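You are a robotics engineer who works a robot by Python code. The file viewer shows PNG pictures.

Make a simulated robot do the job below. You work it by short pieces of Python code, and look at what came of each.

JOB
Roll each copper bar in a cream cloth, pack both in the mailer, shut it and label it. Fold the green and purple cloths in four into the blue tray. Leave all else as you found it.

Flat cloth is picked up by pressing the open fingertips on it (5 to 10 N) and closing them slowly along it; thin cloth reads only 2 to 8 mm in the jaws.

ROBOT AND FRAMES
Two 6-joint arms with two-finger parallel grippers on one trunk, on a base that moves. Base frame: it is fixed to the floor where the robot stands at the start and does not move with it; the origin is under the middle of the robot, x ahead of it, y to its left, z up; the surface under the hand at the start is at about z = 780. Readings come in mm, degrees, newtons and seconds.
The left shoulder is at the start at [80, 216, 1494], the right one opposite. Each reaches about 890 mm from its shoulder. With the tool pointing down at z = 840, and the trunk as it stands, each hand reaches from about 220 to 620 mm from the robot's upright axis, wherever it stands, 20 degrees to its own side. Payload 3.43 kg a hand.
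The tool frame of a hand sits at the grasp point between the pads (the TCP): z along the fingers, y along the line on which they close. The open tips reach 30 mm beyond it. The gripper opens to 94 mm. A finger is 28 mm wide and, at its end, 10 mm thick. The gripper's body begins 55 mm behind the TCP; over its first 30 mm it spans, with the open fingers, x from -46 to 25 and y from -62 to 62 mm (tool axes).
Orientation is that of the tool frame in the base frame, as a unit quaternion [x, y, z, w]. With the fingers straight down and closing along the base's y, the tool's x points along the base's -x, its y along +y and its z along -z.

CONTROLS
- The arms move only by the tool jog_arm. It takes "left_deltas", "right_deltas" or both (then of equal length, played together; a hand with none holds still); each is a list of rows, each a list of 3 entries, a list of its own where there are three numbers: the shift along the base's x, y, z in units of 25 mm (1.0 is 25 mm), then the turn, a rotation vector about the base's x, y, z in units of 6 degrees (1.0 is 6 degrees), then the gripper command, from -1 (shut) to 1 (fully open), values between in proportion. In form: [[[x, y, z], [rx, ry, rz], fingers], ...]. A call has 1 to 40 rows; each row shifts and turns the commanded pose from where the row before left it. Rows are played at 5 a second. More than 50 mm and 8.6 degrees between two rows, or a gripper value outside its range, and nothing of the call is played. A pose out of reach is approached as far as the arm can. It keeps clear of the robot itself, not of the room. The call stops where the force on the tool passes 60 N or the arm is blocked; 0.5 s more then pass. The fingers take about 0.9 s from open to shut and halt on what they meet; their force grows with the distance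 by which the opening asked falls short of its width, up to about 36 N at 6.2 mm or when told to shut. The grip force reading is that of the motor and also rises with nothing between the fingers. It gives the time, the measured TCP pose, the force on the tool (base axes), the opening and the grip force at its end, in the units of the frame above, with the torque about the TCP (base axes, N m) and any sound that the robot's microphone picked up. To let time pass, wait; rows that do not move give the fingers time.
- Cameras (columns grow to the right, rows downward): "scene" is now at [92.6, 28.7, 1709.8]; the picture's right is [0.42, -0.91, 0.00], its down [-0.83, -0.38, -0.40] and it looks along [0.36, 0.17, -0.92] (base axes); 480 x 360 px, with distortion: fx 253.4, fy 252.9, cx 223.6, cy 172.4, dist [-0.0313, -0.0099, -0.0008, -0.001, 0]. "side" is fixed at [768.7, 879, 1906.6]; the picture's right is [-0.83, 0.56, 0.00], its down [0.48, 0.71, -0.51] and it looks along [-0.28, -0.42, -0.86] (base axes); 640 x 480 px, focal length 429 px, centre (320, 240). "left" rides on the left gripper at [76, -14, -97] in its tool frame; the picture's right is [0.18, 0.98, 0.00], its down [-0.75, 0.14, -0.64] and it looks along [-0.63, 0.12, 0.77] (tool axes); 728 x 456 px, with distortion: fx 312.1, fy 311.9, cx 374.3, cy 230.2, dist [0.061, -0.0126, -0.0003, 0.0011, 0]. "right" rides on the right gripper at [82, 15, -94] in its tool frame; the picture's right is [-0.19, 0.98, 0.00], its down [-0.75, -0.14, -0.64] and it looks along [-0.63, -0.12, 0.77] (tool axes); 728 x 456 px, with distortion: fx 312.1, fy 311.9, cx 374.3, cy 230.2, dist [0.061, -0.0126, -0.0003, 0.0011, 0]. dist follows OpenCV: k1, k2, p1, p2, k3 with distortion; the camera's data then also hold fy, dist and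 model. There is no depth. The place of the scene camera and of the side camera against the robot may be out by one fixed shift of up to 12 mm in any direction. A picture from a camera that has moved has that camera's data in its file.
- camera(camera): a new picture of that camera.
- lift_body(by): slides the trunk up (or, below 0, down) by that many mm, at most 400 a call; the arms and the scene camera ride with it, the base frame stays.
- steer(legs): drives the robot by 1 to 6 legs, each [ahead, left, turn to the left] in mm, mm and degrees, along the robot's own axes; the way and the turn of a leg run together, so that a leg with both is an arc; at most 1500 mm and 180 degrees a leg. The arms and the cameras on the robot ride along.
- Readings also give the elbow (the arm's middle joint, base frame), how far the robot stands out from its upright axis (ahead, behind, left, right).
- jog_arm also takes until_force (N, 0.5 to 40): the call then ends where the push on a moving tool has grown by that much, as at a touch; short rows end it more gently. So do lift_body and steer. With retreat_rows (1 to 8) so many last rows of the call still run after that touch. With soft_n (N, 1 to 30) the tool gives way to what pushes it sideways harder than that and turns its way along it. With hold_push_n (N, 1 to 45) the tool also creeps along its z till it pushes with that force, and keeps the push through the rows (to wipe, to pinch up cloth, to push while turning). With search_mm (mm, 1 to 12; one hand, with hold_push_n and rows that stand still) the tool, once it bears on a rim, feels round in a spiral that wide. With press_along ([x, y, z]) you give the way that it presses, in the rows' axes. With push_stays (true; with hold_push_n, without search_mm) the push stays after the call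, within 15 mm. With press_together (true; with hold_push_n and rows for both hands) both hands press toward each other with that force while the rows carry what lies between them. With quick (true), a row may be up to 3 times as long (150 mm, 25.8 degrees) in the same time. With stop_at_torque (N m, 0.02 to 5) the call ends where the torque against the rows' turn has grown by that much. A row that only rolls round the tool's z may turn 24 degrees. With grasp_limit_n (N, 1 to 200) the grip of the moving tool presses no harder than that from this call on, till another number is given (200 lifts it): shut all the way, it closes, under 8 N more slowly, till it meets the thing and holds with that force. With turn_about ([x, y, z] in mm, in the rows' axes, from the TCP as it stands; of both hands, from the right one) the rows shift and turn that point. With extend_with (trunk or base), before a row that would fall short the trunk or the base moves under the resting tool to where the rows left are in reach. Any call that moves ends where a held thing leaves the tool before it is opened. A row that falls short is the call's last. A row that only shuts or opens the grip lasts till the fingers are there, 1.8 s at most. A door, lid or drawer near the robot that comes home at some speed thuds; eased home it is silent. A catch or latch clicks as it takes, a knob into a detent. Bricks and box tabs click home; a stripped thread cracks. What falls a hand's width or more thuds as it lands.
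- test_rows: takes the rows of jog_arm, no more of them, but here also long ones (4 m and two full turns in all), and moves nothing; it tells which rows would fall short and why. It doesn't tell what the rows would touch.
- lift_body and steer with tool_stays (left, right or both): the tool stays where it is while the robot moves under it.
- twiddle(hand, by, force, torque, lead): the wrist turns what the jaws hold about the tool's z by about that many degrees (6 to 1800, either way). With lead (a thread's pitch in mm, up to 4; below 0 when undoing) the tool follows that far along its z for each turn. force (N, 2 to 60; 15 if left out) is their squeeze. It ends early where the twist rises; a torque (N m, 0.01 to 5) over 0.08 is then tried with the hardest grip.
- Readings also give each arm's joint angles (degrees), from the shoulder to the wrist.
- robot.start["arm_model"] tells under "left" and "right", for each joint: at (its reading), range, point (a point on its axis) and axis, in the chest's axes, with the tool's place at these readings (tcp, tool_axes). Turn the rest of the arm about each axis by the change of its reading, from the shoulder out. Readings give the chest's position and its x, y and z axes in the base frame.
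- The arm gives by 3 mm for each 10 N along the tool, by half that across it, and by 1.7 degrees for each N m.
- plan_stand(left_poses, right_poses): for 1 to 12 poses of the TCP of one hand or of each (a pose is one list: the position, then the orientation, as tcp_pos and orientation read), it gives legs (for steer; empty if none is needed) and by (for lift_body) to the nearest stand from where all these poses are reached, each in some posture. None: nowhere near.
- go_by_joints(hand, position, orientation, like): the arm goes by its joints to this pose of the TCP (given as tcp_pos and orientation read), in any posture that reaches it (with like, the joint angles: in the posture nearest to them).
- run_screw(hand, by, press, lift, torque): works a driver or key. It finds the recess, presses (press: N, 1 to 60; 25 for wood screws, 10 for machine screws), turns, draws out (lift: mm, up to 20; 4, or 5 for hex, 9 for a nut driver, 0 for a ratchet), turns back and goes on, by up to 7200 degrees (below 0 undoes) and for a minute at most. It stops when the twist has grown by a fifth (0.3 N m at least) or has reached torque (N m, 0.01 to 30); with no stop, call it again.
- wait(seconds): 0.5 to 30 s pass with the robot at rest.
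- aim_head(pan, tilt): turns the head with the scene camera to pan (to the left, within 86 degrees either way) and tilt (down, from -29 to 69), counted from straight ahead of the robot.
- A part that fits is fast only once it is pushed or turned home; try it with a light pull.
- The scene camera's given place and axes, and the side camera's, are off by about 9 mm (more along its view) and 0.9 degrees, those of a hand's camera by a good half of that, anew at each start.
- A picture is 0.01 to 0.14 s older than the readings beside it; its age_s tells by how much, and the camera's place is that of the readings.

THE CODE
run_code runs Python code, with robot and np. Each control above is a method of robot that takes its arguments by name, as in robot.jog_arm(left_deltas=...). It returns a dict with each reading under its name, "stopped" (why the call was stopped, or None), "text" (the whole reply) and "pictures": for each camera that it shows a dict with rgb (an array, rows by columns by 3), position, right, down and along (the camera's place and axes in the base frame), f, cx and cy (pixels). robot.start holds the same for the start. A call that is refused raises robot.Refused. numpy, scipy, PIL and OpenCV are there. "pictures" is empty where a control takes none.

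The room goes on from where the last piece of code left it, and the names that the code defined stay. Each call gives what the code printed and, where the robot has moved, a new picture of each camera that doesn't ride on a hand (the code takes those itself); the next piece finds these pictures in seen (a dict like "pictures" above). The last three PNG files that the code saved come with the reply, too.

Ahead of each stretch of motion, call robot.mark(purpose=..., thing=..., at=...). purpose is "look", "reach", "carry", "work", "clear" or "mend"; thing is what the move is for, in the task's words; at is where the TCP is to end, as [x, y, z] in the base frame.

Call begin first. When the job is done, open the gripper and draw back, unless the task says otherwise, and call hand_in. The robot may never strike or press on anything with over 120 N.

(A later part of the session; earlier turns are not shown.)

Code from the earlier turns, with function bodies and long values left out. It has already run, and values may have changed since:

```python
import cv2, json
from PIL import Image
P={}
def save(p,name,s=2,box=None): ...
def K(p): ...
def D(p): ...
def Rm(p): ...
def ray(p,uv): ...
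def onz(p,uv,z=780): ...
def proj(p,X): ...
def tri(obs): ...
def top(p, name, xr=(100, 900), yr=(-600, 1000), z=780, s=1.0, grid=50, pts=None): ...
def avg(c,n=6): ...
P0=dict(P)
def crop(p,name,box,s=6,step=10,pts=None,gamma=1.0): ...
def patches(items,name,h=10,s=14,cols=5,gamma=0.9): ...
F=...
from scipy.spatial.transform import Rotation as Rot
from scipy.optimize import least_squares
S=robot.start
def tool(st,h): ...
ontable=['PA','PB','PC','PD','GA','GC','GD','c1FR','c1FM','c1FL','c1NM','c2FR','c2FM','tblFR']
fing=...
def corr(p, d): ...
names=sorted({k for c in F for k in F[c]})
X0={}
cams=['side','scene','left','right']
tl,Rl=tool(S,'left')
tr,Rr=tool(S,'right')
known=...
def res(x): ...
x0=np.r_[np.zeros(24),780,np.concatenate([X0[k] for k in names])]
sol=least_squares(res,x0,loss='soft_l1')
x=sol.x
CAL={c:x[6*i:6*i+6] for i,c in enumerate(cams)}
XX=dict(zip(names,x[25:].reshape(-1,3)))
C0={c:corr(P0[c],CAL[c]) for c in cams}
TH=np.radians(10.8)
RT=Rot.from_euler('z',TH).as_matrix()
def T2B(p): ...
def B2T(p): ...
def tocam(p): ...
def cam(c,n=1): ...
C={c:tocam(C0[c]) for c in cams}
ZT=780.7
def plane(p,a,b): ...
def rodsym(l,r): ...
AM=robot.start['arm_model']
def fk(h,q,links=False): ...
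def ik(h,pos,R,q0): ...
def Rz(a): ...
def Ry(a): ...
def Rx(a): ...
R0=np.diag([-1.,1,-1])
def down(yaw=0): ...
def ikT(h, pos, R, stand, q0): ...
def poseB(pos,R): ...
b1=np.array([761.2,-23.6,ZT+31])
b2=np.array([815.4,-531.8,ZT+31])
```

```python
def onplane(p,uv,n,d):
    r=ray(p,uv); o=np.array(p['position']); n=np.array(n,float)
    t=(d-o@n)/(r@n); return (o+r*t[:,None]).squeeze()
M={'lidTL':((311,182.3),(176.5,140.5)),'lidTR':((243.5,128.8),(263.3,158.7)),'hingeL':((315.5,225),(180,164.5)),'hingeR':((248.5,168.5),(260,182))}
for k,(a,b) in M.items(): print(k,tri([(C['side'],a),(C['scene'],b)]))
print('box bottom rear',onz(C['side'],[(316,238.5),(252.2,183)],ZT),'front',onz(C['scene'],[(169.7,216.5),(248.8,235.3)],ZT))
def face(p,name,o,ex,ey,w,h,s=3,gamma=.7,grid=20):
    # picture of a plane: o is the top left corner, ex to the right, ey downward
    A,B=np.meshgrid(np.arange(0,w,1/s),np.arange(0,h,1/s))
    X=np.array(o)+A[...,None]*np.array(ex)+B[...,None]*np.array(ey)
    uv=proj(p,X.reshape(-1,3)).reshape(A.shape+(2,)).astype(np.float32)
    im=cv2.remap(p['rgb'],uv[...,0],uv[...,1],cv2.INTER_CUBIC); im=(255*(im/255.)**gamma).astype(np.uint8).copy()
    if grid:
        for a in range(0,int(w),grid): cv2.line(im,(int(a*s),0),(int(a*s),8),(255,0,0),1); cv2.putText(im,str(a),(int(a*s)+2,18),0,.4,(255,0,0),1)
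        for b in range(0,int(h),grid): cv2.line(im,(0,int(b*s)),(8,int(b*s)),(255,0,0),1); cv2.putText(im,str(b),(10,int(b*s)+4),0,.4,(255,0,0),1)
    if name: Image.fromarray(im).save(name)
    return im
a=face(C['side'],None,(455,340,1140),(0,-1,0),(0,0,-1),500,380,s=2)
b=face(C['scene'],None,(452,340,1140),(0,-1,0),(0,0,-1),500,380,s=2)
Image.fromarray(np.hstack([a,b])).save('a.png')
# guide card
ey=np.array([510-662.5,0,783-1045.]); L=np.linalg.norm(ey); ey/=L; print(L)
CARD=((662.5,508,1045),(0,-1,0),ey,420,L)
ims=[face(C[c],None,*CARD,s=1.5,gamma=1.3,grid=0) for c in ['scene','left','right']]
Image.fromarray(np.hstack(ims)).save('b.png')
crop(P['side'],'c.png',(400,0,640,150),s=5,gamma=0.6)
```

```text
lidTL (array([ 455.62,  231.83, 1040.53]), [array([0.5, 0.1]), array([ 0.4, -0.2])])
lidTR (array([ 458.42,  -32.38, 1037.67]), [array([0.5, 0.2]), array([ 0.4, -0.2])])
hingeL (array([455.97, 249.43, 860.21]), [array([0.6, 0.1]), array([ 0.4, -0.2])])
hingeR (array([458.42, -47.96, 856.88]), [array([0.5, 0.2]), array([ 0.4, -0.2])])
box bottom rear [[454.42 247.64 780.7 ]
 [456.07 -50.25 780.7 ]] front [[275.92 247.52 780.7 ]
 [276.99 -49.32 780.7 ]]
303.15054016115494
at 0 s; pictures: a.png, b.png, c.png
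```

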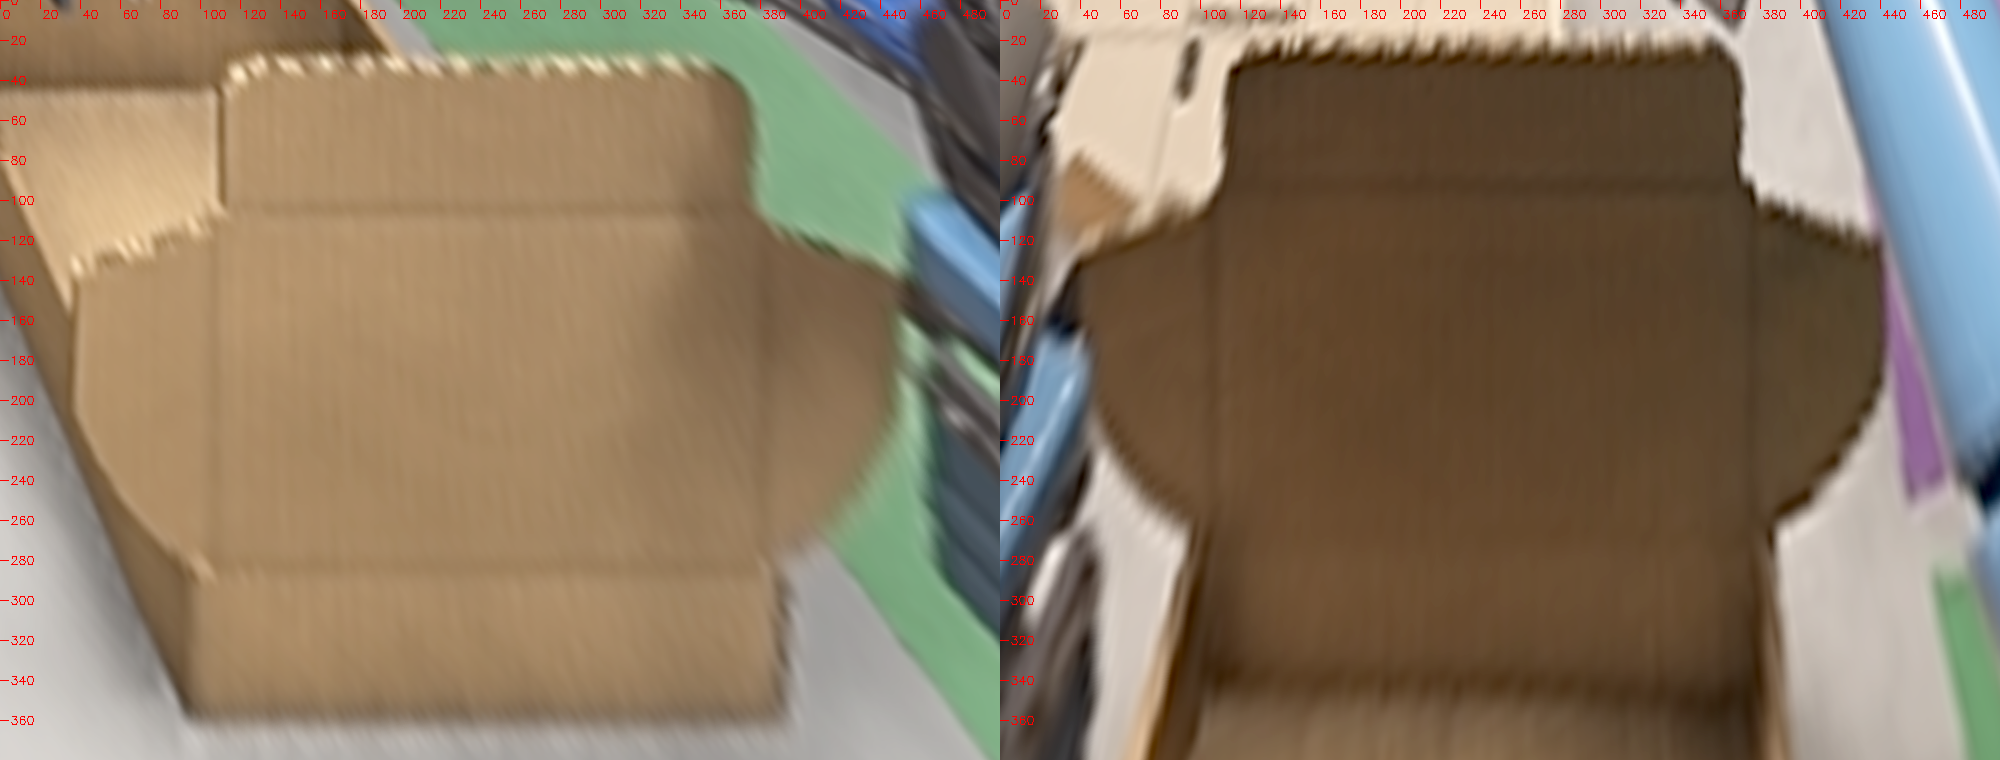

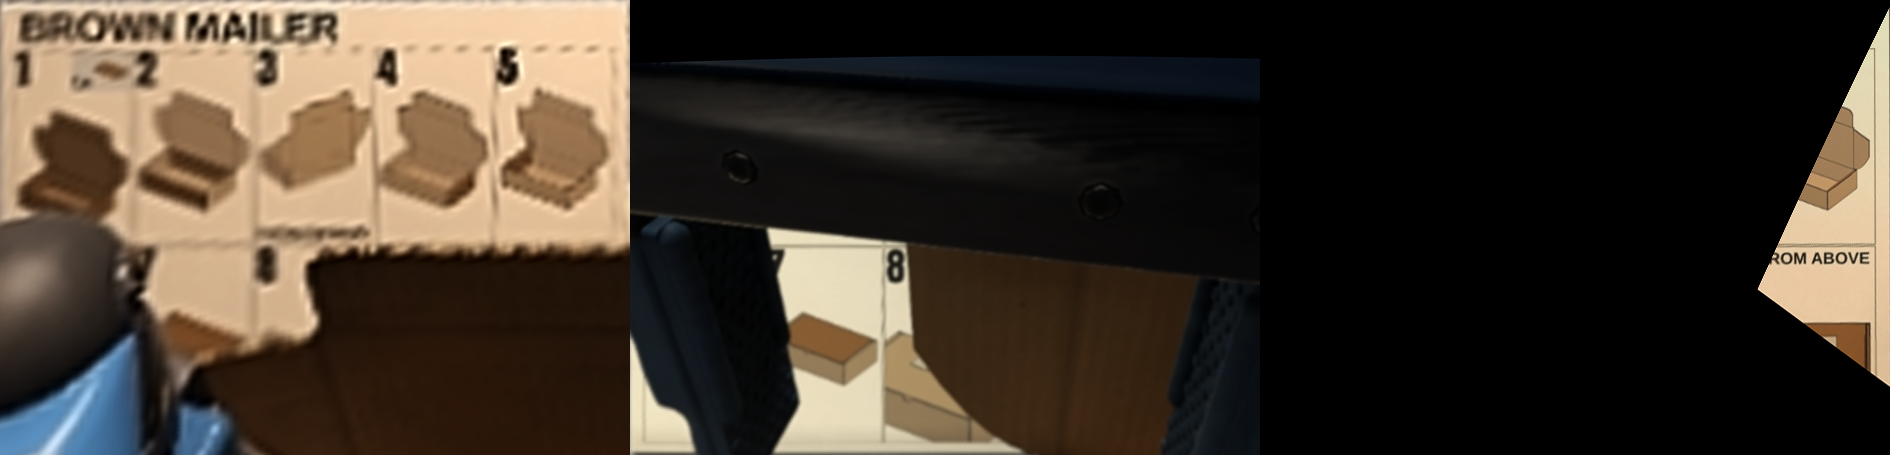

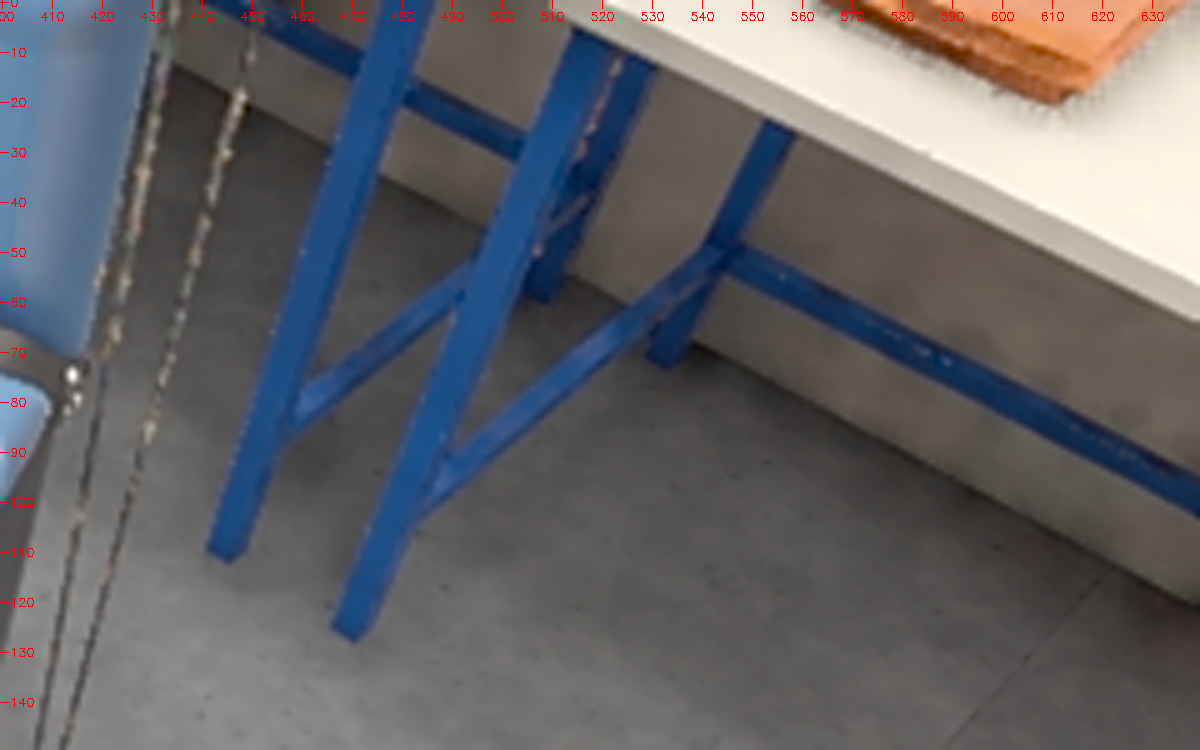

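```python
def pB(pos,R): return [float(a) for a in poseB(pos,R)]
def standT(legs,st=(2.9,-1.1,0.2)):
    x,y,h=st
    for a,l,t in legs:
        if abs(t)<1e-6: d=np.array([a,l])
        else:
            th=np.radians(t); d=np.array([[np.sin(th),-(1-np.cos(th))],[1-np.cos(th),np.sin(th)]])/th@np.array([a,l])
        d=Rz(h)[:2,:2]@d; x+=d[0]; y+=d[1]; h+=t
    return np.r_[B2T([x,y,0])[:2],h-10.8]
def ps(L=None,R=None):
    kw={}
    if L: kw['left_poses']=[pB(*a) for a in L]
    if R: kw['right_poses']=[pB(*a) for a in R]
    r=robot.plan_stand(**kw)
    return r['legs'],r['by'],(standT(r['legs']) if r['legs'] is not None else None)
import time
t=time.time()
print(ps(R=[(b2,down(25.5+90))]))
print(ps(L=[(b2,down(25.5-90))]))
for lean in (10,20,30):
    print(lean,ps(R=[(b2,Rz(25.5)@Ry(-lean)@down(90))]))
    print(lean,'along',ps(R=[(b2,Rz(25.5)@Rx(-lean)@down(90))]))
print('cloths',ps(L=[((260,850,811),down(-90)),((470,560,811),down(-90))],R=[((470,720,811),down(90)),((260,410,811),down(90)),((360,98,820),down(90))]))
print(time.time()-t)
```

```text
(None, None, None)
(None, None, None)
10 ([[75.0, -225.0, 0.0], [0.0, 0.0, 60.0]], -400.0, array([  34.97, -236.58,   49.4 ]))
10 along ([[75.0, -225.0, 0.0], [0.0, 0.0, 60.0]], -400.0, array([  34.97, -236.58,   49.4 ]))
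20 ([[75.0, -300.0, 0.0], [0.0, 0.0, 60.0]], -400.0, array([  21.18, -310.3 ,   49.4 ]))
20 along ([[75.0, -225.0, 0.0], [0.0, 0.0, 60.0]], -400.0, array([  34.97, -236.58,   49.4 ]))
30 ([[75.0, -225.0, 0.0], [0.0, 0.0, 30.0]], -500.0, array([  34.97, -236.58,   19.4 ]))
30 along ([[75.0, -225.0, 0.0], [0.0, 0.0, 60.0]], -400.0, array([  34.97, -236.58,   49.4 ]))
cloths (None, None, None)
7.51273250579834
at 0 s; pictures: scene, side
```

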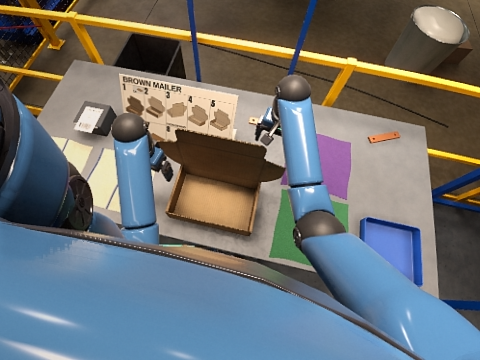

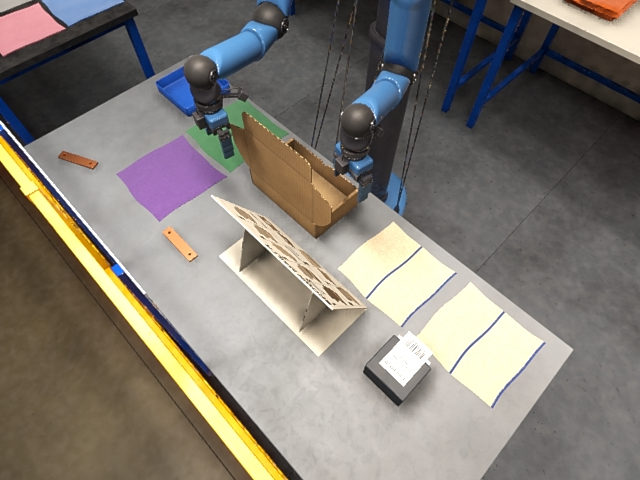

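```python
for z in (100,200,300):
    print(z,onz(C0['side'],[(391.5,171.5),(402,182),(406.3,195),(402,215),(396.5,210),(387,194),(380,202),(345,168)],z)[:,:2].round(0).tolist())
# column: edge rays
for a,b in [((369.5,40),(365,88)),((408,88),(388,190))]:
    n,d=plane(C0['side'],a,b); print(n,d)
n1,d1=plane(C0['side'],(369.5,40),(365,88)); n2,d2=plane(C0['side'],(408,88),(388,190))
for z in (400,760,1000):
    for s in (1,-1):
        A=np.array([[n1[0],s],[n2[0],-s]]); print(z,np.linalg.solve(A,[d1-n1[2]*z,d2-n2[2]*z]))
crop(P['side'],'a.png',(320,130,430,240),s=9,gamma=0.8)
crop(P['scene'],'b.png',(340,100,480,360),s=5,gamma=0.6)
```

```text
100 [[-398.0, -134.0], [-399.0, -47.0], [-364.0, 31.0], [-265.0, 116.0], [-261.0, 77.0], [-283.0, -29.0], [-221.0, -9.0], [-202.0, -292.0]]
200 [[-333.0, -78.0], [-334.0, 4.0], [-301.0, 79.0], [-207.0, 159.0], [-204.0, 122.0], [-225.0, 21.0], [-166.0, 41.0], [-148.0, -227.0]]
300 [[-268.0, -21.0], [-269.0, 56.0], [-238.0, 126.0], [-150.0, 201.0], [-146.0, 167.0], [-166.0, 72.0], [-111.0, 90.0], [-94.0, -162.0]]
[ 0.76 -0.65 -0.02] -33.4407418332799
[ 0.68 -0.73 -0.03] -174.80020205861973
400 [-130.65   75.47]
400 [-130.65  -75.47]
760 [-117.98   74.51]
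760 [-117.98  -74.51]
1000 [-109.53   73.87]
1000 [-109.53  -73.87]
at 0 s; pictures: a.png, b.png
```

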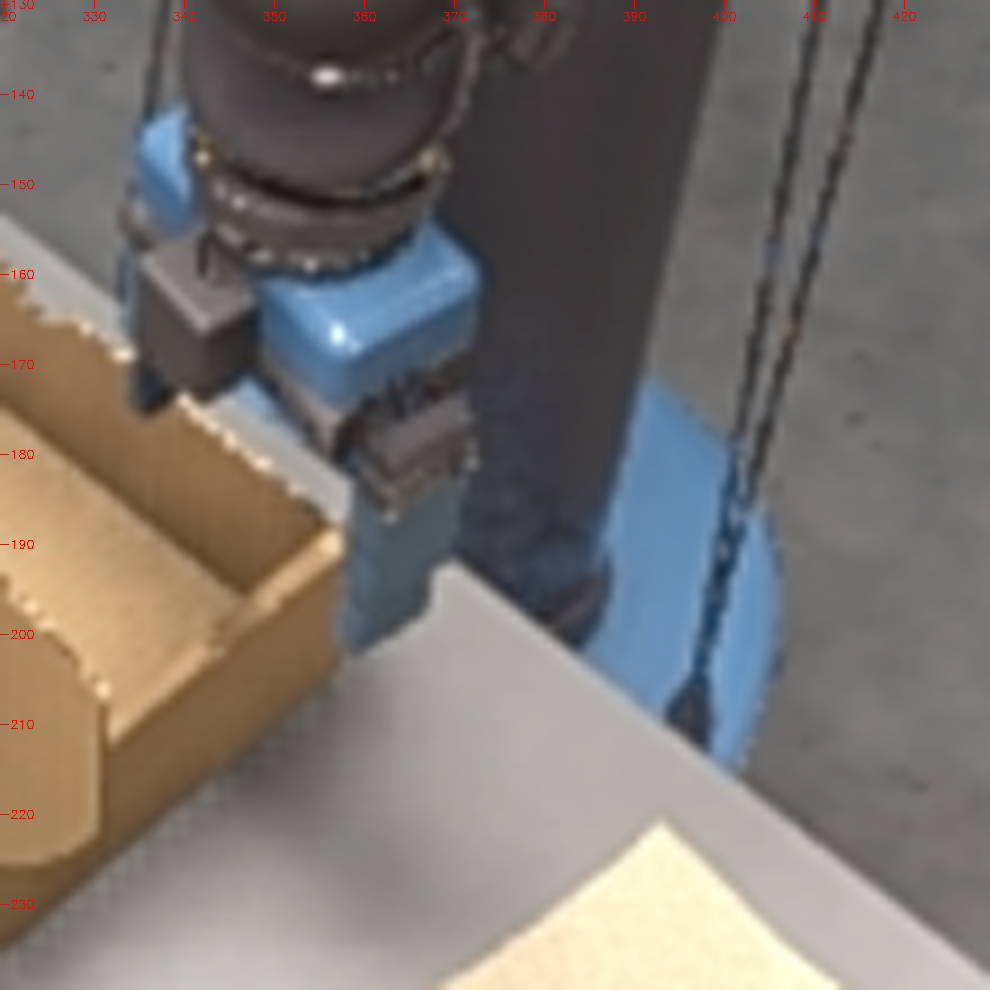

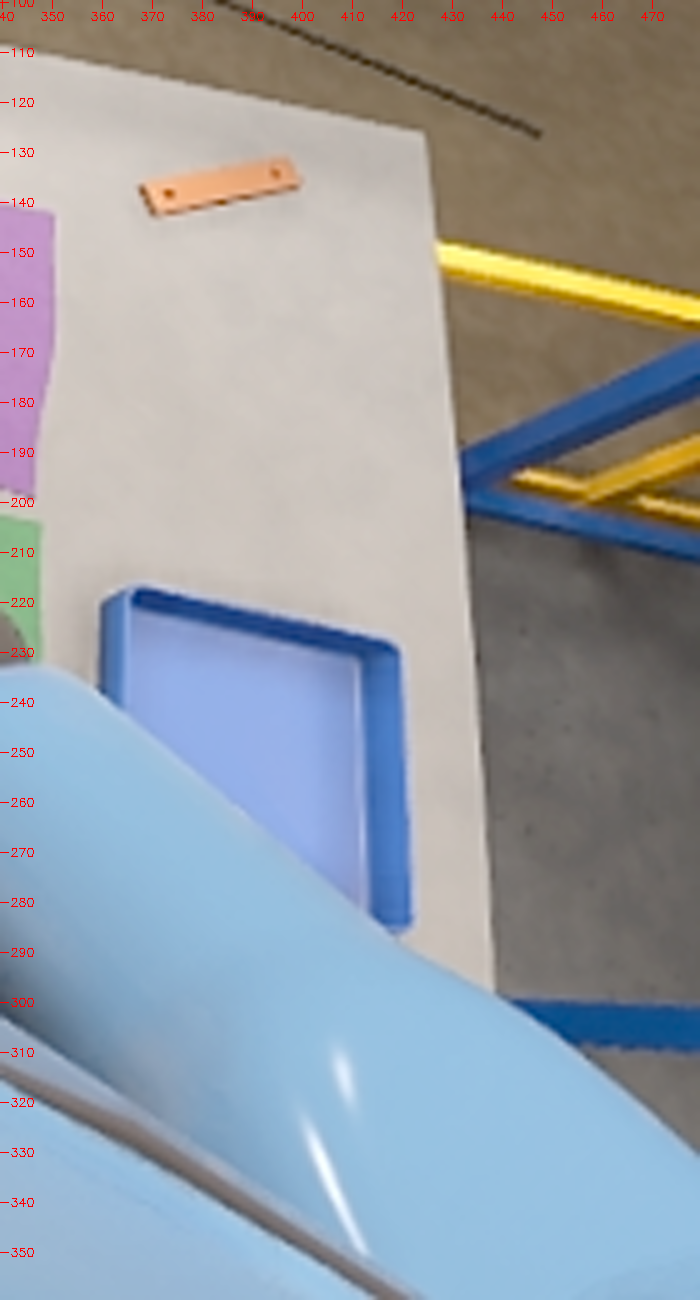

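```python
def rowsB(dp,dr,g=1,n=1): return [[list(map(float,np.array(dp)/25/n)),list(map(float,np.array(dr)/6/n)),g]]*n
t0=np.array(S['right_tcp_pos'])
for D_ in (640,660,675,683):
    dz=330; hz=np.sqrt(D_**2-dz**2)
    tgt=np.array([80+hz,-216,1494-dz-205])
    r=robot.test_rows(right_deltas=rowsB(tgt-t0,(0,0,0),1,10))
    print(D_,tgt,r['text'],ik('right',tgt-[0,0,1494],R0,S['right_joint angles']))
print(onz(C0['side'],(304,186),300))
a=onz(C0['side'],(304,186),300)
for l in [((311.6,145),(336.8,5)),((315.6,145),(353.5,8))]:
    rodsym([(374,85),(383,60)],l)
```

```text
640 [ 628.36 -216.    959.  ] every row is in reach (array([  0.04,  33.91,   0.  ,  53.73,  -0.  , -87.65,  -0.03]), np.float64(1.7136499545893416e-13))
660 [ 651.58 -216.    959.  ] every row is in reach (array([  0.04,  40.03,   0.  ,  42.77,  -0.  , -82.81,  -0.03]), np.float64(1.7228453077993997e-13))
675 [ 668.83 -216.    959.  ] every row is in reach (array([  0.03,  46.36,   0.  ,  30.76,  -0.  , -77.12,  -0.03]), np.float64(3.3911573386903455e-13))
683 [ 677.99 -216.    959.  ] every row is in reach (array([  0.03,  52.96,   0.  ,  17.43,  -0.  , -70.4 ,  -0.03]), np.float64(1.1263026457233279e-12))
[ 129.6  -178.74  300.  ]
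300 [212.26  81.9  300.  ]
760 [114.53 102.34 760.  ]
1100 [  42.31  117.44 1100.  ]
300 [219.56  87.83 300.  ]
760 [ 96.74  87.89 760.  ]
1100 [   5.97   87.93 1100.  ]
at 0 s; pictures: scene, side
```

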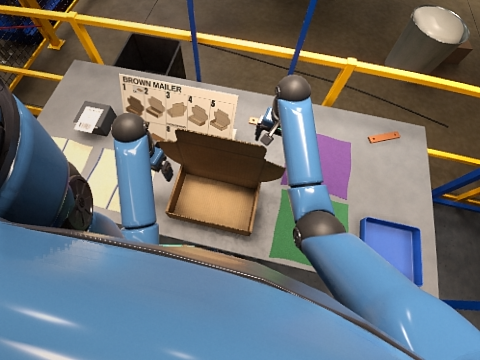

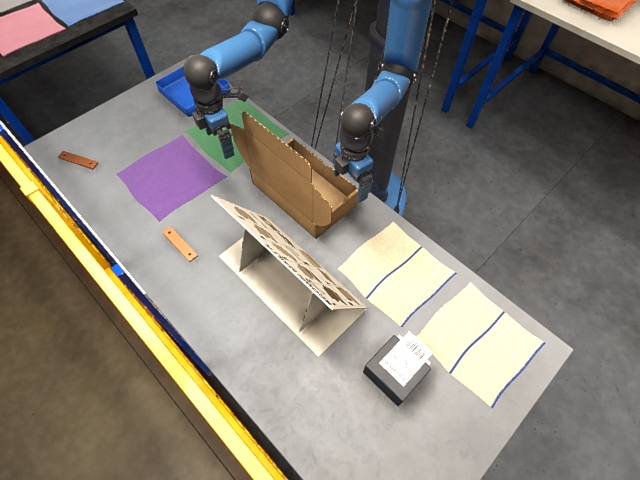

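```python
from scipy.interpolate import PchipInterpolator
from scipy.spatial.transform import Slerp
ST=dict(robot.start); GR={'left':94.,'right':94.}
def pose(h,st=None):
    st=st or ST; t,R=tool(st,h); return B2T(t),RT.T@R
def stand(st=None):
    st=st or ST; c=np.array(st['chest position']); a=st['chest axes'][0]
    return np.r_[B2T(c)[:2],np.degrees(np.arctan2(a[1],a[0]))-10.8,c[2]]
def show(r,hands=('left','right')):
    global ST
    ST=r
    s=f"t={r['time_s']} stopped={r['stopped']} stand={stand().round(1)}"
    for h in hands:
        p,R=pose(h); s+=f"\n {h}: p={p.round(1)} z={R[:,2].round(2)} x={R[:,0].round(2)} F={B2T(r[h+'_contact_force']).round(1)} T={B2T(r[h+'_ft_torque']).round(2)} open={r[h+'_opening']} grip={r[h+'_finger_force']}"
    known=set(robot.start.keys())
    ex=[l for l in r['text'].split('\n') if l.split(':')[0] not in known]
    print(s,*ex,sep='\n ')
    return r
def W(p=None,R=None,g=None,n=None): return dict(p=None if p is None else np.array(p,float),R=R,g=g,n=n)
def plan(L=None,R=None,step=40,astep=8,start=None,ease=True):
    # waypoints in table axes -> per-row poses; both lists of one length
    paths={h:w for h,w in (('left',L),('right',R)) if w}
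    N=max(len(w) for w in paths.values()); K={}
    for h,w in paths.items():
        p,Q=(start[h][:2] if start else pose(h)); g=(start[h][2] if start else GR[h]); k=[(p,Q,g)]
        for x in list(w)+[W()]*(N-len(w)):
            p=p if x['p'] is None else x['p']; Q=Q if x['R'] is None else x['R']; g=g if x['g'] is None else x['g']; k.append((p,Q,g))
        K[h]=k
    dur=[]
    for i in range(N):
        d=0.3
        for h,k in K.items():
            d=max(d,np.linalg.norm(k[i+1][0]-k[i][0])/step,np.degrees(Rot.from_matrix(k[i+1][1]@k[i][1].T).magnitude())/astep)
            if i<len(paths[h]) and paths[h][i]['n']: d=max(d,paths[h][i]['n'])
        dur.append(d)
    tk=np.r_[0,np.cumsum(dur)]; Tt=tk[-1]
    n=int(np.ceil(Tt))+(2 if ease and Tt>1.5 else 0)
    while True:
        w=np.ones(n)
        if ease and n>3: w[0]=.45; w[-1]=.3; w[-2]=.75
        ts=np.minimum(np.r_[0,np.cumsum(w)]/w.sum()*Tt,Tt); out={}; ok=True
        for h,k in K.items():
            pp=PchipInterpolator(tk,np.array([a[0] for a in k]))(ts)
            RR=Slerp(tk,Rot.from_matrix([a[1] for a in k]))(ts)
            gg=np.interp(ts,tk,[a[2] for a in k])
            if np.linalg.norm(np.diff(pp,axis=0),axis=1).max()>49 or np.degrees((RR[1:]*RR[:-1].inv()).magnitude()).max()>8.5: ok=False
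            out[h]=(pp,RR,gg)
        if ok: return out
        n+=1
def torows(pl):
    kw={}
    for h,(pp,RR,gg) in pl.items():
        dp=T2B(np.diff(pp,axis=0))/25; dr=T2B((RR[1:]*RR[:-1].inv()).as_rotvec(degrees=True))/6
        kw[h+'_deltas']=[[a.tolist(),b.tolist(),float(np.clip(g/47-1,-1,1))] for a,b,g in zip(dp,dr,gg[1:])]
    return kw
OBS={'lid':((452,-36,858),(460,234,1113)),'wings':((452,-108,880),(460,305,1025)),'boxF':((273,-50,780),(279,248,861)),'boxL':((273,236,780),(458,248,861)),'boxR':((273,-50,780),(458,-38,861)),
     'disp':((540,611,780),(651,734,854)),'label':((505,633,852),(623,714,856)),'tray':((232,-642,780),(430,-438,822))}
for i in range(10): OBS[f'card{i}']=((510+15.3*i,88,780+26.5*i),(527+15.3*i,509,780+26.5*(i+1)))
def hand_spheres(h,o):
    s=[]
    for sy in (-1,1):
        for z,r in ((25,5),(15,5),(5,6),(-5,7),(-20,10),(-35,10),(-50,10)):
            for x in (-(14-r),14-r): s.append((x,sy*(o/2+r),z,r))
    for x in (-13,13):
        for y in (-50,-25,0,25,50):
            for z in (-67,-90,-112): s.append((x,y,z,12))
    for z in (-72,-100): s.append((-30,0,z,20))
    s+= [(83,-14,-104,24)] if h=='left' else [(89,15,-101,24)]
    s+=[(55,0,-130,12)]+[(0,0,z,38) for z in (-140,-170,-205)]
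    return np.array(s,float)
def clear(h,p,Q,o,pts,skip=()):
    s=hand_spheres(h,o); c=s[:,:3]@Q.T+p; r=s[:,3]; tag=['finger']*28+['hand']*(len(s)-28)
    for a,b,ra,rb,t in ((pts[5],pts[3],38,50,'fore'),(pts[3],pts[1],52,60,'upper')):
        f=np.linspace(0,1,12)[:,None]; c=np.vstack([c,a+(b-a)*f]); r=np.r_[r,ra+(rb-ra)*f[:,0]]; tag+=[t]*12
    best=(1e9,)
    for k,(lo,hi) in OBS.items():
        if k in skip: continue
        d=np.linalg.norm(np.maximum(np.maximum(np.array(lo)-c,c-np.array(hi)),0),axis=1)-r; i=d.argmin()
        if d[i]<best[0]: best=(round(float(d[i])),k,tag[i])
    d=(c[28:,2]-r[28:]-ZT); d=np.where(c[28:,0]+r[28:]>205,d,1e3); i=d.argmin()
    if d[i]<best[0]: best=(round(float(d[i])),'table',tag[28+i])
    return best,c,r
def check(pl,sd=None,q0=None,skip=(),verbose=False):
    sd=stand() if sd is None else sd; q={h:(q0[h] if q0 else ST[h+'_joint angles']) for h in ('left','right')}
    n=len(next(iter(pl.values()))[0]); worst={}; err={}; mut=(1e9,0); jump={}
    for i in range(n):
        cs={}
        for h in ('left','right'):
            if h in pl: p,Q,o=pl[h][0][i],pl[h][1][i].as_matrix(),pl[h][2][i]
            elif q0 is None: p,Q=pose(h); o=GR[h]
            else: continue
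            qq,e,pts=ikT(h,p,Q,sd,q[h])
            if i: jump[h]=max(jump.get(h,0),round(float(np.abs(qq-np.array(q[h])).max())))
            q[h]=qq
            b,c,r=clear(h,p,Q,o,pts,skip); cs[h]=(c,r)
            if verbose and h in pl: print(i,h,p.round(0),qq.round(0),round(e,1),b)
            if h not in worst or b[0]<worst[h][0]: worst[h]=b+(i,)
            err[h]=max(err.get(h,0),round(float(e),1))
        if len(cs)==2:
            d=(np.linalg.norm(cs['left'][0][:,None]-cs['right'][0][None],axis=2)-cs['left'][1][:,None]-cs['right'][1][None]).min()
            if d<mut[0]: mut=(round(float(d)),i)
    print('rows',n-1,'clear',worst,'ik err',err,'jump',jump,'hands apart',mut,'q end',{h:np.round(q[h]).tolist() for h in pl})
    return q
def run(pl,quiet=False,**kw):
    rows=torows(pl); n=len(next(iter(rows.values())))
    for i in range(0,n,40):
        r=robot.jog_arm(**{k:v[i:i+40] for k,v in rows.items()},**kw)
        if r['stopped']: break
    for h in pl: GR[h]=float(pl[h][2][-1]) if not r['stopped'] or np.ptp(pl[h][2][1:])==0 else float(r[h+'_opening'])
    if quiet:
        global ST; ST=r
    else: show(r,list(pl))
    return r
def test(pl):
    rows=torows(pl); print(robot.test_rows(**{k:v[:40] for k,v in rows.items()})['text'])
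def mark(purpose,thing,at): robot.mark(purpose=purpose,thing=thing,at=[float(a) for a in T2B(at).round(0)])
def ride(p,Q,s0,s1):
    A=Rz(s1[2]-s0[2]); return A@(p-np.array([s0[0],s0[1],s0[3]]))+np.array([s1[0],s1[1],s1[3]]),A@Q
def legto(s0,s1):
    t=s1[2]-s0[2]; d=Rz(s0[2])[:2,:2].T@(np.array(s1[:2])-np.array(s0[:2]))
    if abs(t)>1e-6:
        th=np.radians(t); d=np.linalg.solve(np.array([[np.sin(th),-(1-np.cos(th))],[1-np.cos(th),np.sin(th)]])/th,d)
    return [float(d[0]),float(d[1]),float(t)]
def checkdrive(s0,s1,poses,qs,skip=()):
    leg=legto(s0,s1); worst={}
    for f in np.linspace(0,1,25):
        th=np.radians(leg[2]*f); d=np.array(leg[:2])*f
        if abs(th)>1e-6: d=np.array([[np.sin(th),-(1-np.cos(th))],[1-np.cos(th),np.sin(th)]])/th@d
        d=Rz(s0[2])[:2,:2]@d; s=np.array([s0[0]+d[0],s0[1]+d[1],s0[2]+leg[2]*f,s0[3]+(s1[3]-s0[3])*f])
        for h,(p,Q) in poses.items():
            p2,Q2=ride(p,Q,s0,s); pts=fk(h,qs[h],True)[2]@Rz(s[2]).T+[s[0],s[1],s[3]]
            b=clear(h,p2,Q2,GR[h],pts,skip)[0]
            if h not in worst or b[0]<worst[h][0]: worst[h]=b+(round(f,2),)
    print('leg',np.round(leg,1),worst)
    return leg
print(stand(),pose('left')[0],pose('right')[0])
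for sd in [(50,-340,-25,1340),(50,-340,-25,1300),(60,-340,-20,1320),(40,-340,-30,1340)]:
    for z in (811,860,900):
        q,e,pts=ikT('left',(761,-24,z),down(-90),sd,ST['left_joint angles']); print(sd,z,q.round(0),round(e,1),clear('left',np.array([761,-24,z]),down(-90),60,pts)[0])
for sd in [(60,-340,20,1280),(60,-340,20,1250),(50,-340,25,1280)]:
    for z in (811,900):
        q,e,pts=ikT('right',(815,-532,z),down(115.5),sd,ST['right_joint angles']); print(sd,z,q.round(0),round(e,1),clear('right',np.array([815,-532,z]),down(115.5),60,pts)[0])
```

```text
[   0.31    0.04  -10.8  1494.1 ] [ 362.5   284.31 1018.7 ] [ 529.12  -53.09 1046.5 ]
(50, -340, -25, 1340) 811 [  41.   39.    0.   46.   -0.  -85. -106.] 0.0 (4, 'wings', 'upper')
(50, -340, -25, 1340) 860 [  41.   37.    0.   58.   -0.  -95. -106.] 0.0 (-2, 'wings', 'upper')
(50, -340, -25, 1340) 900 [  41.   38.    0.   64.   -0. -102. -106.] 0.0 (-1, 'wings', 'upper')
(50, -340, -25, 1300) 811 [  41.   37.    0.   56.   -0.  -93. -106.] 0.0 (-41, 'wings', 'upper')
(50, -340, -25, 1300) 860 [  41.   38.    0.   64.   -0. -102. -106.] 0.0 (-41, 'wings', 'upper')
(50, -340, -25, 1300) 900 [  41.   39.    0.   69.   -0. -108. -106.] 0.0 (-36, 'wings', 'upper')
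(60, -340, -20, 1320) 811 [  34.   38.    0.   51.   -0.  -89. -104.] 0.0 (-19, 'wings', 'upper')
(60, -340, -20, 1320) 860 [  34.   38.    0.   61.   -0.  -98. -104.] 0.0 (-21, 'wings', 'upper')
(60, -340, -20, 1320) 900 [  34.   38.    0.   67.   -0. -105. -104.] 0.0 (-18, 'wings', 'upper')
(40, -340, -30, 1340) 811 [  47.   39.    0.   46.   -0.  -85. -107.] 0.0 (6, 'wings', 'upper')
(40, -340, -30, 1340) 860 [  47.   38.    0.   57.   -0.  -95. -107.] 0.0 (0, 'wings', 'upper')
(40, -340, -30, 1340) 900 [  47.   38.    0.   64.   -0. -102. -107.] 0.0 (1, 'wings', 'upper')
(60, -340, 20, 1280) 811 [  22.   47.    0.   42.   -0.  -89. -117.] 0.0 (82, 'table', 'hand')
(60, -340, 20, 1280) 900 [  22.   47.    0.   58.   -0. -105. -117.] 0.0 (171, 'table', 'hand')
(60, -340, 20, 1250) 811 [  22.   46.    0.   49.   -0.  -95. -117.] 0.0 (82, 'table', 'hand')
(60, -340, 20, 1250) 900 [  22.   48.    0.   61.   -0. -109. -117.] 0.0 (171, 'table', 'hand')
(50, -340, 25, 1280) 811 [  28.   46.    0.   44.   -0.  -90. -118.] 0.0 (82, 'table', 'hand')
(50, -340, 25, 1280) 900 [  28.   46.    0.   60.   -0. -106. -118.] 0.0 (171, 'table', 'hand')
at 0 s; pictures: none, as the robot has not moved
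```

```python
for sd in [(50,-365,-25,1360),(50,-365,-25,1375),(45,-365,-28,1380),(60,-365,-20,1365)]:
  for lean in (0,10,15):
    Q=Rx(lean)@down(-90); out=[]
    for p in [(761,-24,812),(761,-24,860),(750,-50,890),(700,-130,900),(600,-220,920),(480,-270,950)]:
        q,e,pts=ikT('left',p,Q,sd,ST['left_joint angles']); out.append((round(q[3]),round(e),clear('left',np.array(p),Q,60,pts)[0][0]))
    print(sd,lean,Q[:,2],out)
```

```text
(50, -365, -25, 1360) 0 [ 0.  0. -1.] [(35, 0, 32), (50, 0, 28), (63, 0, 16), (84, 0, 19), (111, 11, 67), (135, 31, 60)]
(50, -365, -25, 1360) 10 [ 0.    0.17 -0.98] [(40, 0, 32), (54, 0, 24), (66, 0, 19), (85, 0, 34), (110, 11, 86), (133, 38, 83)]
(50, -365, -25, 1360) 15 [ 0.    0.26 -0.97] [(42, 0, 31), (55, 0, 24), (66, 0, 22), (85, 0, 42), (109, 12, 94), (132, 42, 95)]
(50, -365, -25, 1375) 0 [ 0.  0. -1.] [(27, 0, 37), (46, 0, 34), (61, 0, 29), (82, 0, 25), (108, 2, 70), (132, 23, 60)]
(50, -365, -25, 1375) 10 [ 0.    0.17 -0.98] [(34, 0, 49), (50, 0, 39), (63, 0, 30), (83, 0, 39), (107, 3, 88), (131, 30, 83)]
(50, -365, -25, 1375) 15 [ 0.    0.26 -0.97] [(35, 0, 51), (51, 0, 38), (64, 0, 32), (83, 0, 46), (106, 3, 96), (130, 34, 95)]
(45, -365, -28, 1380) 0 [ 0.  0. -1.] [(23, 0, 47), (45, 0, 39), (60, 0, 35), (82, 0, 31), (108, 0, 74), (132, 20, 60)]
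(45, -365, -28, 1380) 10 [ 0.    0.17 -0.98] [(32, 0, 55), (49, 0, 45), (63, 0, 35), (83, 0, 45), (107, 0, 92), (131, 27, 83)]
(45, -365, -28, 1380) 15 [ 0.    0.26 -0.97] [(34, 0, 58), (50, 0, 44), (63, 0, 38), (83, 0, 52), (106, 0, 100), (130, 31, 95)]
(60, -365, -20, 1365) 0 [ 0.  0. -1.] [(32, 0, 25), (49, 0, 26), (62, 0, 18), (83, 0, 16), (109, 7, 63), (133, 28, 60)]
(60, -365, -20, 1365) 10 [ 0.    0.17 -0.98] [(38, 0, 39), (52, 0, 27), (64, 0, 19), (83, 0, 30), (108, 9, 81), (131, 37, 83)]
(60, -365, -20, 1365) 15 [ 0.    0.26 -0.97] [(39, 0, 37), (53, 0, 27), (65, 0, 22), (83, 0, 37), (106, 9, 89), (130, 42, 95)]
at 0 s; pictures: none, as the robot has not moved
```

```python
sA=np.array([45,-365,-27,1375.]); s0=stand()
pL=Rz(s0[2])@np.array([270,240,0])+[0,0,1000]
pl=plan(L=[W(pL,down(-90+27-10.8),62)])
q=check(pl); test(pl)
s1=sA.copy(); s1[3]=s0[3]
leg=checkdrive(s0,s1,{'left':(pL,down(-73.8)),'right':pose('right')},q)
print(ride(pL,down(-73.8),s0,sA)[0],ride(*pose('right'),s0,sA)[0])
```

```text
rows 10 clear {'left': (54, 'lid', 'hand', 1), 'right': (11, 'lid', 'hand', 0)} ik err {'left': 0, 'right': 0} jump {'left': 5, 'right': 0} hands apart (179, 10) q end {'left': [7.0, -26.0, 0.0, 132.0, 0.0, -106.0, -70.0]}
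every row is in reach
leg [ 161.1 -332.   -16.2] {'left': (5, 'wings', 'finger', np.float64(0.67)), 'right': (11, 'lid', 'hand', np.float64(0.0))}
[ 394.22 -273.69  880.9 ] [ 537.99 -563.55  927.4 ]
at 0 s; pictures: scene, side
```

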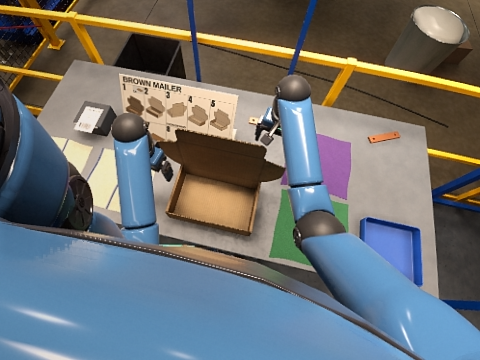

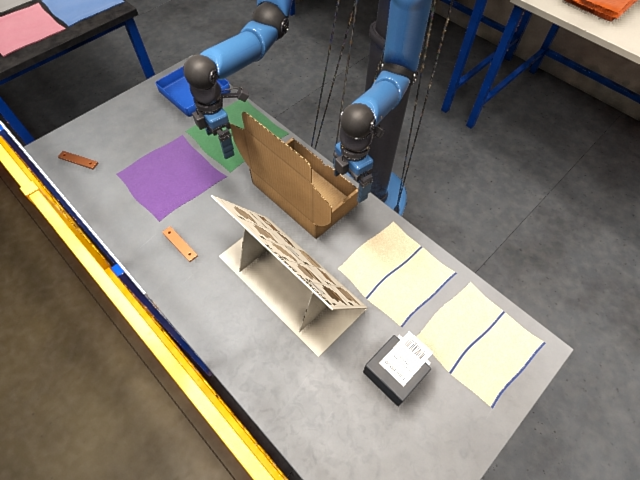

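```python
pL=Rz(s0[2])@np.array([258,165,0])+[0,0,1000]
pl=plan(L=[W(pL,down(-73.8),62)])
q=check(pl); test(pl)
leg=checkdrive(s0,s1,{'left':(pL,down(-73.8)),'right':pose('right')},q)
mark('reach','copper bar',ride(pL,down(-73.8),s0,sA)[0])
r=run(pl)
pa=cam('scene',3); face(pa,'a.png',*CARD,s=3,gamma=1.3,grid=0)
r=show(robot.steer(legs=[leg]))
```

```text
rows 10 clear {'left': (53, 'lid', 'hand', 1), 'right': (11, 'lid', 'hand', 0)} ik err {'left': 0, 'right': 0} jump {'left': 7, 'right': 0} hands apart (142, 10) q end {'left': [-16.0, -27.0, 0.0, 133.0, 0.0, -106.0, -47.0]}
every row is in reach
leg [ 161.1 -332.   -16.2] {'left': (51, 'wings', 'finger', np.float64(0.54)), 'right': (11, 'lid', 'hand', np.float64(0.0))}
t=3.1 stopped=None stand=[   0.1    0.1  -10.8 1494.1]
 left: p=[284.  114.4 999.8] z=[-0. -0. -1.] x=[-0.28  0.96 -0.  ] F=[0.3 1.1 2.2] T=[-0.16  0.11  0.07] open=62.0 grip=0.0
 left joints allow a turn about the tool's z of: [120.0, -220.0]
t=5.7 stopped=None stand=[  39.8 -365.8  -27.4 1494.1]
 left: p=[ 344.2 -338.4  999.6] z=[-0. -0. -1.] x=[ 0.  1. -0.] F=[ 0.  -3.1 -0.2] T=[0.52 0.02 0.09] open=62.0 grip=0.1
 right: p=[ 531.3 -568.8 1047. ] z=[ 0. -0. -1.] x=[-0.89  0.46 -0.  ] F=[-0.3  0.2  1.2] T=[ 0.2   0.02 -0.06] open=93.9 grip=0.1
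at 6 s; pictures: scene, side, a.png
```

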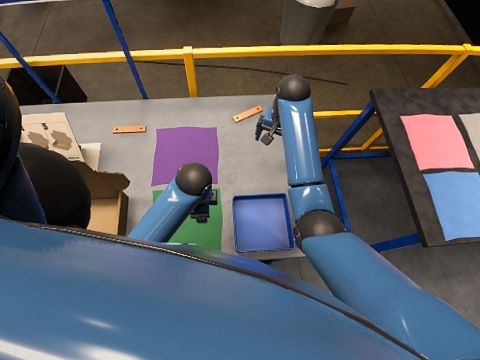

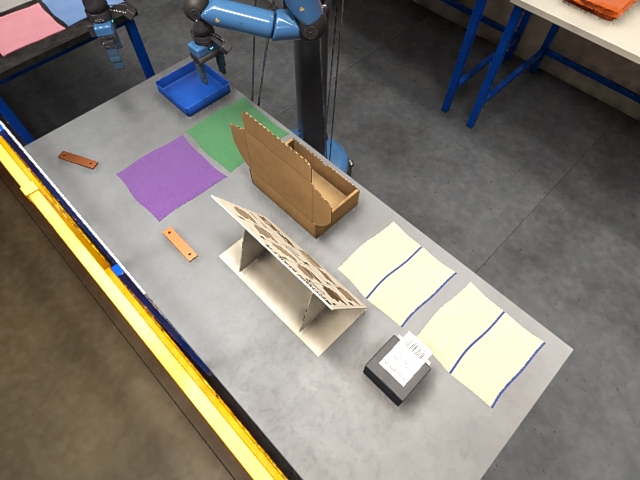

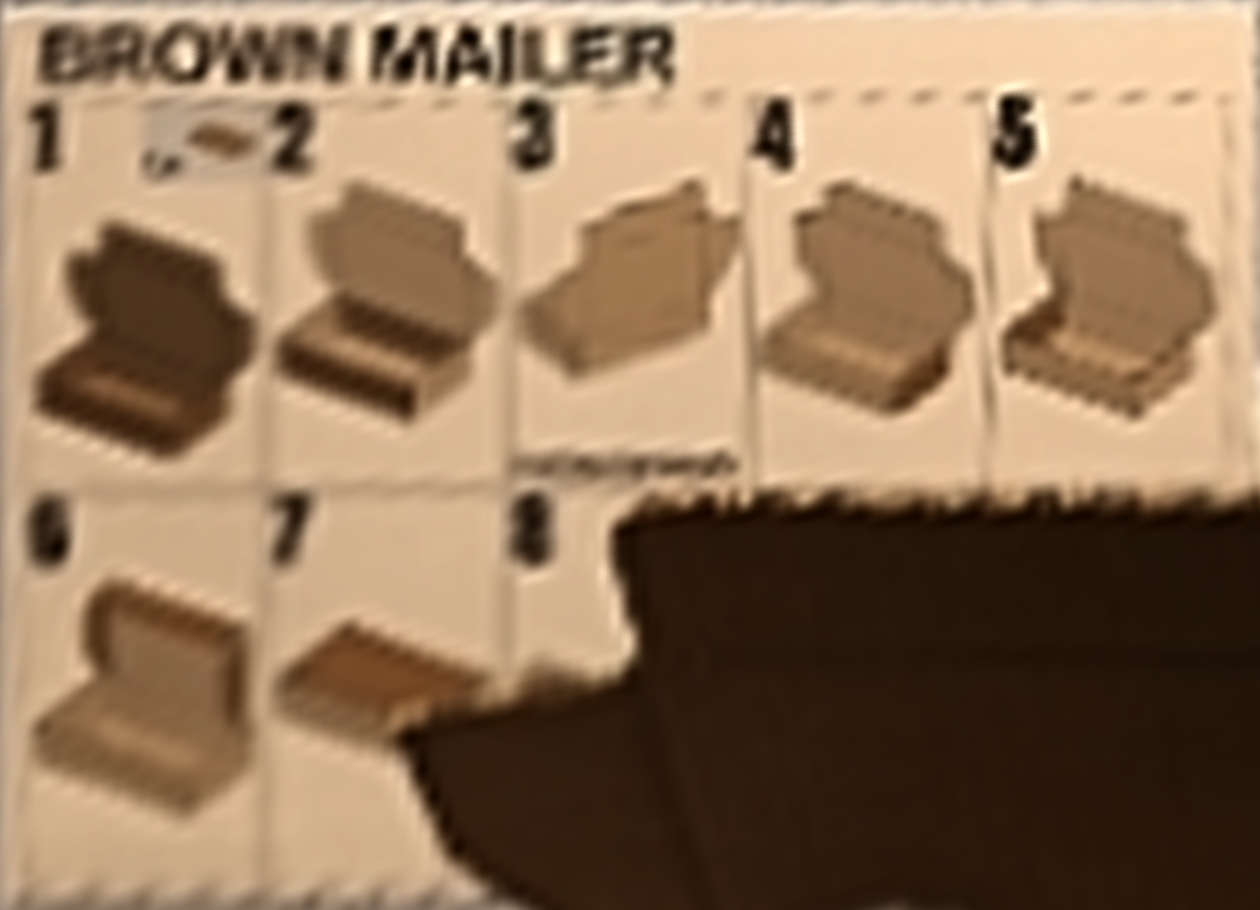

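```python
LM={k:B2T(v) for k,v in XX.items()}
pa=cam('scene',3); pr=cam('right',2); pl_=cam('left',2)
KEEP={'sceneA':pa,'rightA':pr,'leftA':pl_}
top(pa,'a.png',xr=(150,950),yr=(-800,200),z=781,s=1.3,pts=[LM[k] for k in ['PA','PB','PC','PD','GA','GC','GD','b1l','b1r','b2l','b2r','tblFR']])
mark('reach','copper bar',(761,-24,850))
r=show(robot.lift_body(by=float(1375-stand()[3])))
pl=plan(L=[W((560,-250,890)),W((700,-130,885)),W((761,-24,855),down(-90))])
q=check(pl); test(pl)
```

```text
t=7.6 stopped=None stand=[  39.6 -369.7  -27.4 1375. ]
 left: p=[ 344.6 -340.9  881.5] z=[-0. -0. -1.] x=[ 0.  1. -0.] F=[ 1.3 -0.5 -1. ] T=[0.1  0.28 0.05] open=62.0 grip=0.0
 right: p=[ 531.7 -572.1  927.9] z=[ 0. -0. -1.] x=[-0.89  0.46 -0.  ] F=[0.6 0.8 1.4] T=[-0.04  0.09 -0.06] open=93.9 grip=0.1
rows 16 clear {'left': (24, 'wings', 'fore', 13), 'right': (102, 'tray', 'finger', 0)} ik err {'left': 0, 'right': 0} jump {'left': 11, 'right': 0} hands apart (135, 2) q end {'left': [46.0, 43.0, 0.0, 41.0, -0.0, -83.0, -109.0]}
every row is in reach
at 8 s; pictures: scene, side, a.png
```

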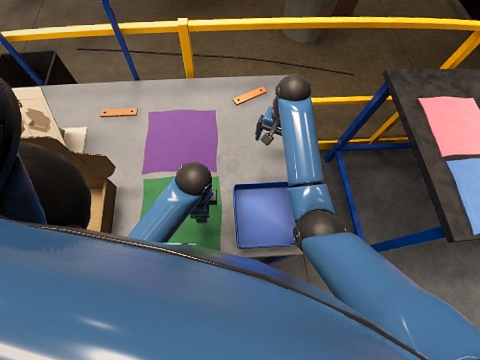

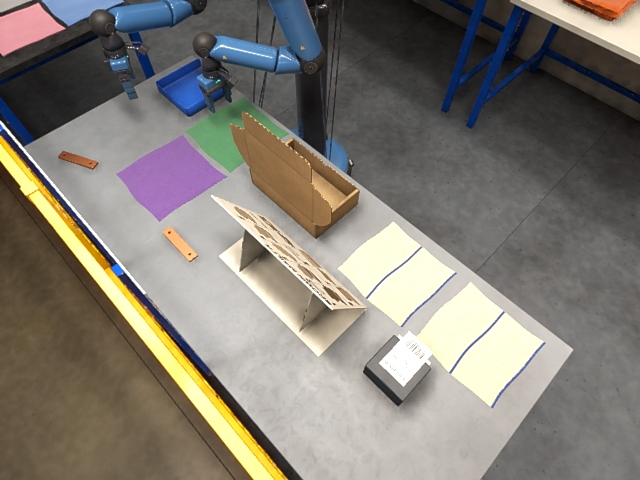

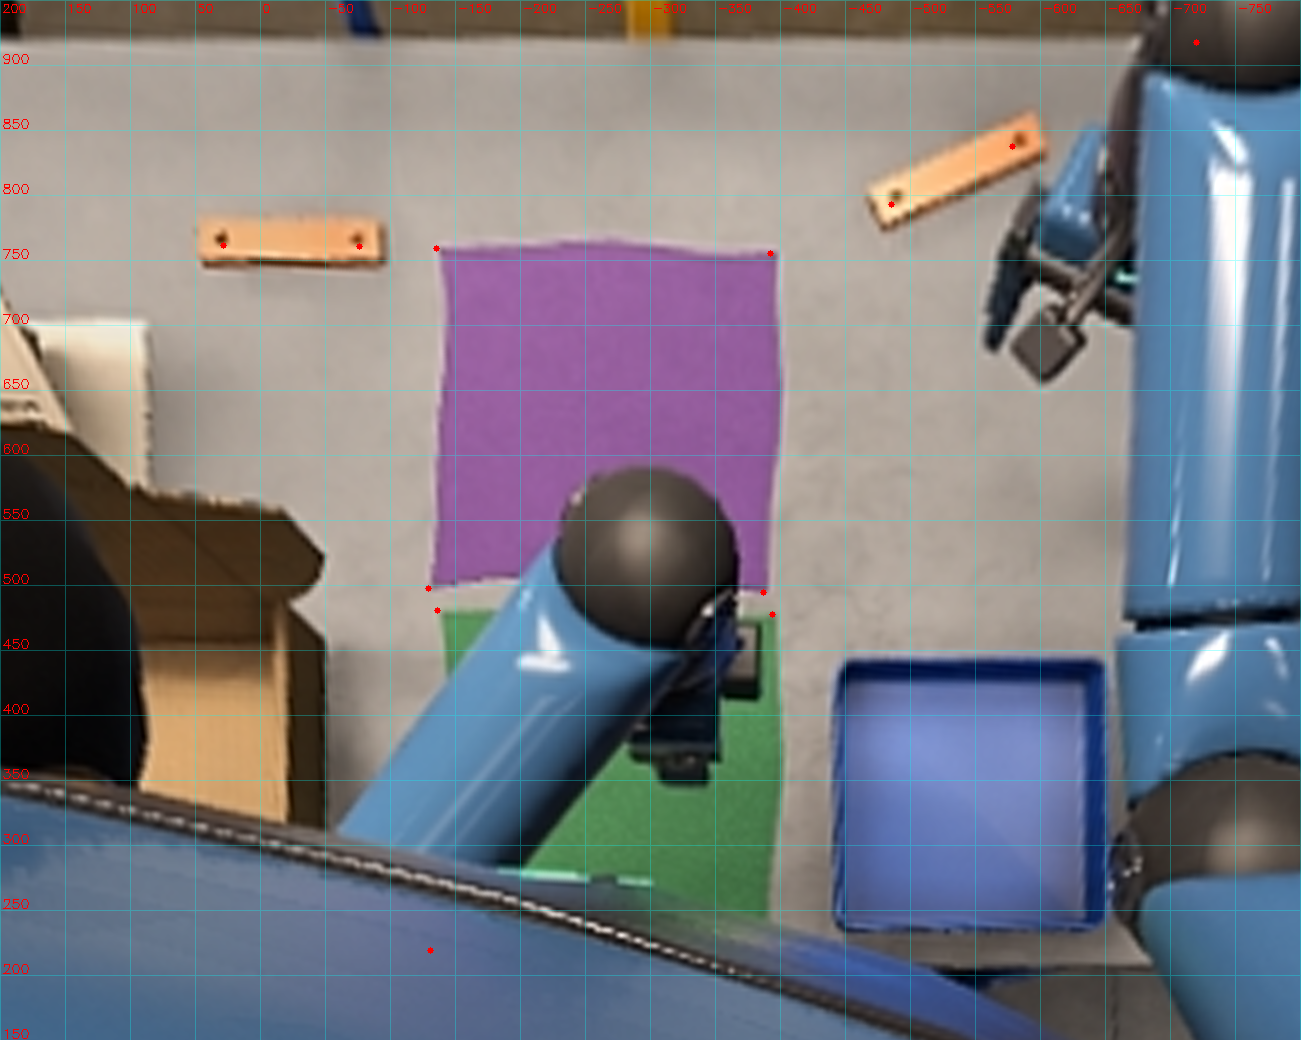

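```python
r=run(pl)
p=cam('left',2); KEEP['leftB']=p
save(p,'a.png',2)
top(p,'b.png',xr=(660,860),yr=(-160,110),z=789,s=4,grid=20,pts=[LM['b1l'],LM['b1r'],LM['PD']])
```

```text
t=11.2 stopped=None stand=[  39.8 -369.7  -27.4 1375. ]
 left: p=[760.5 -23.5 853.5] z=[-0. -0. -1.] x=[ 0.01  1.   -0.  ] F=[ 0.5 -1.5  0.8] T=[0.24 0.14 0.18] open=62.0 grip=0.0
 left joints allow a turn about the tool's z of: [60.0, -280.0]
at 12 s; pictures: scene, side, a.png, b.png
```

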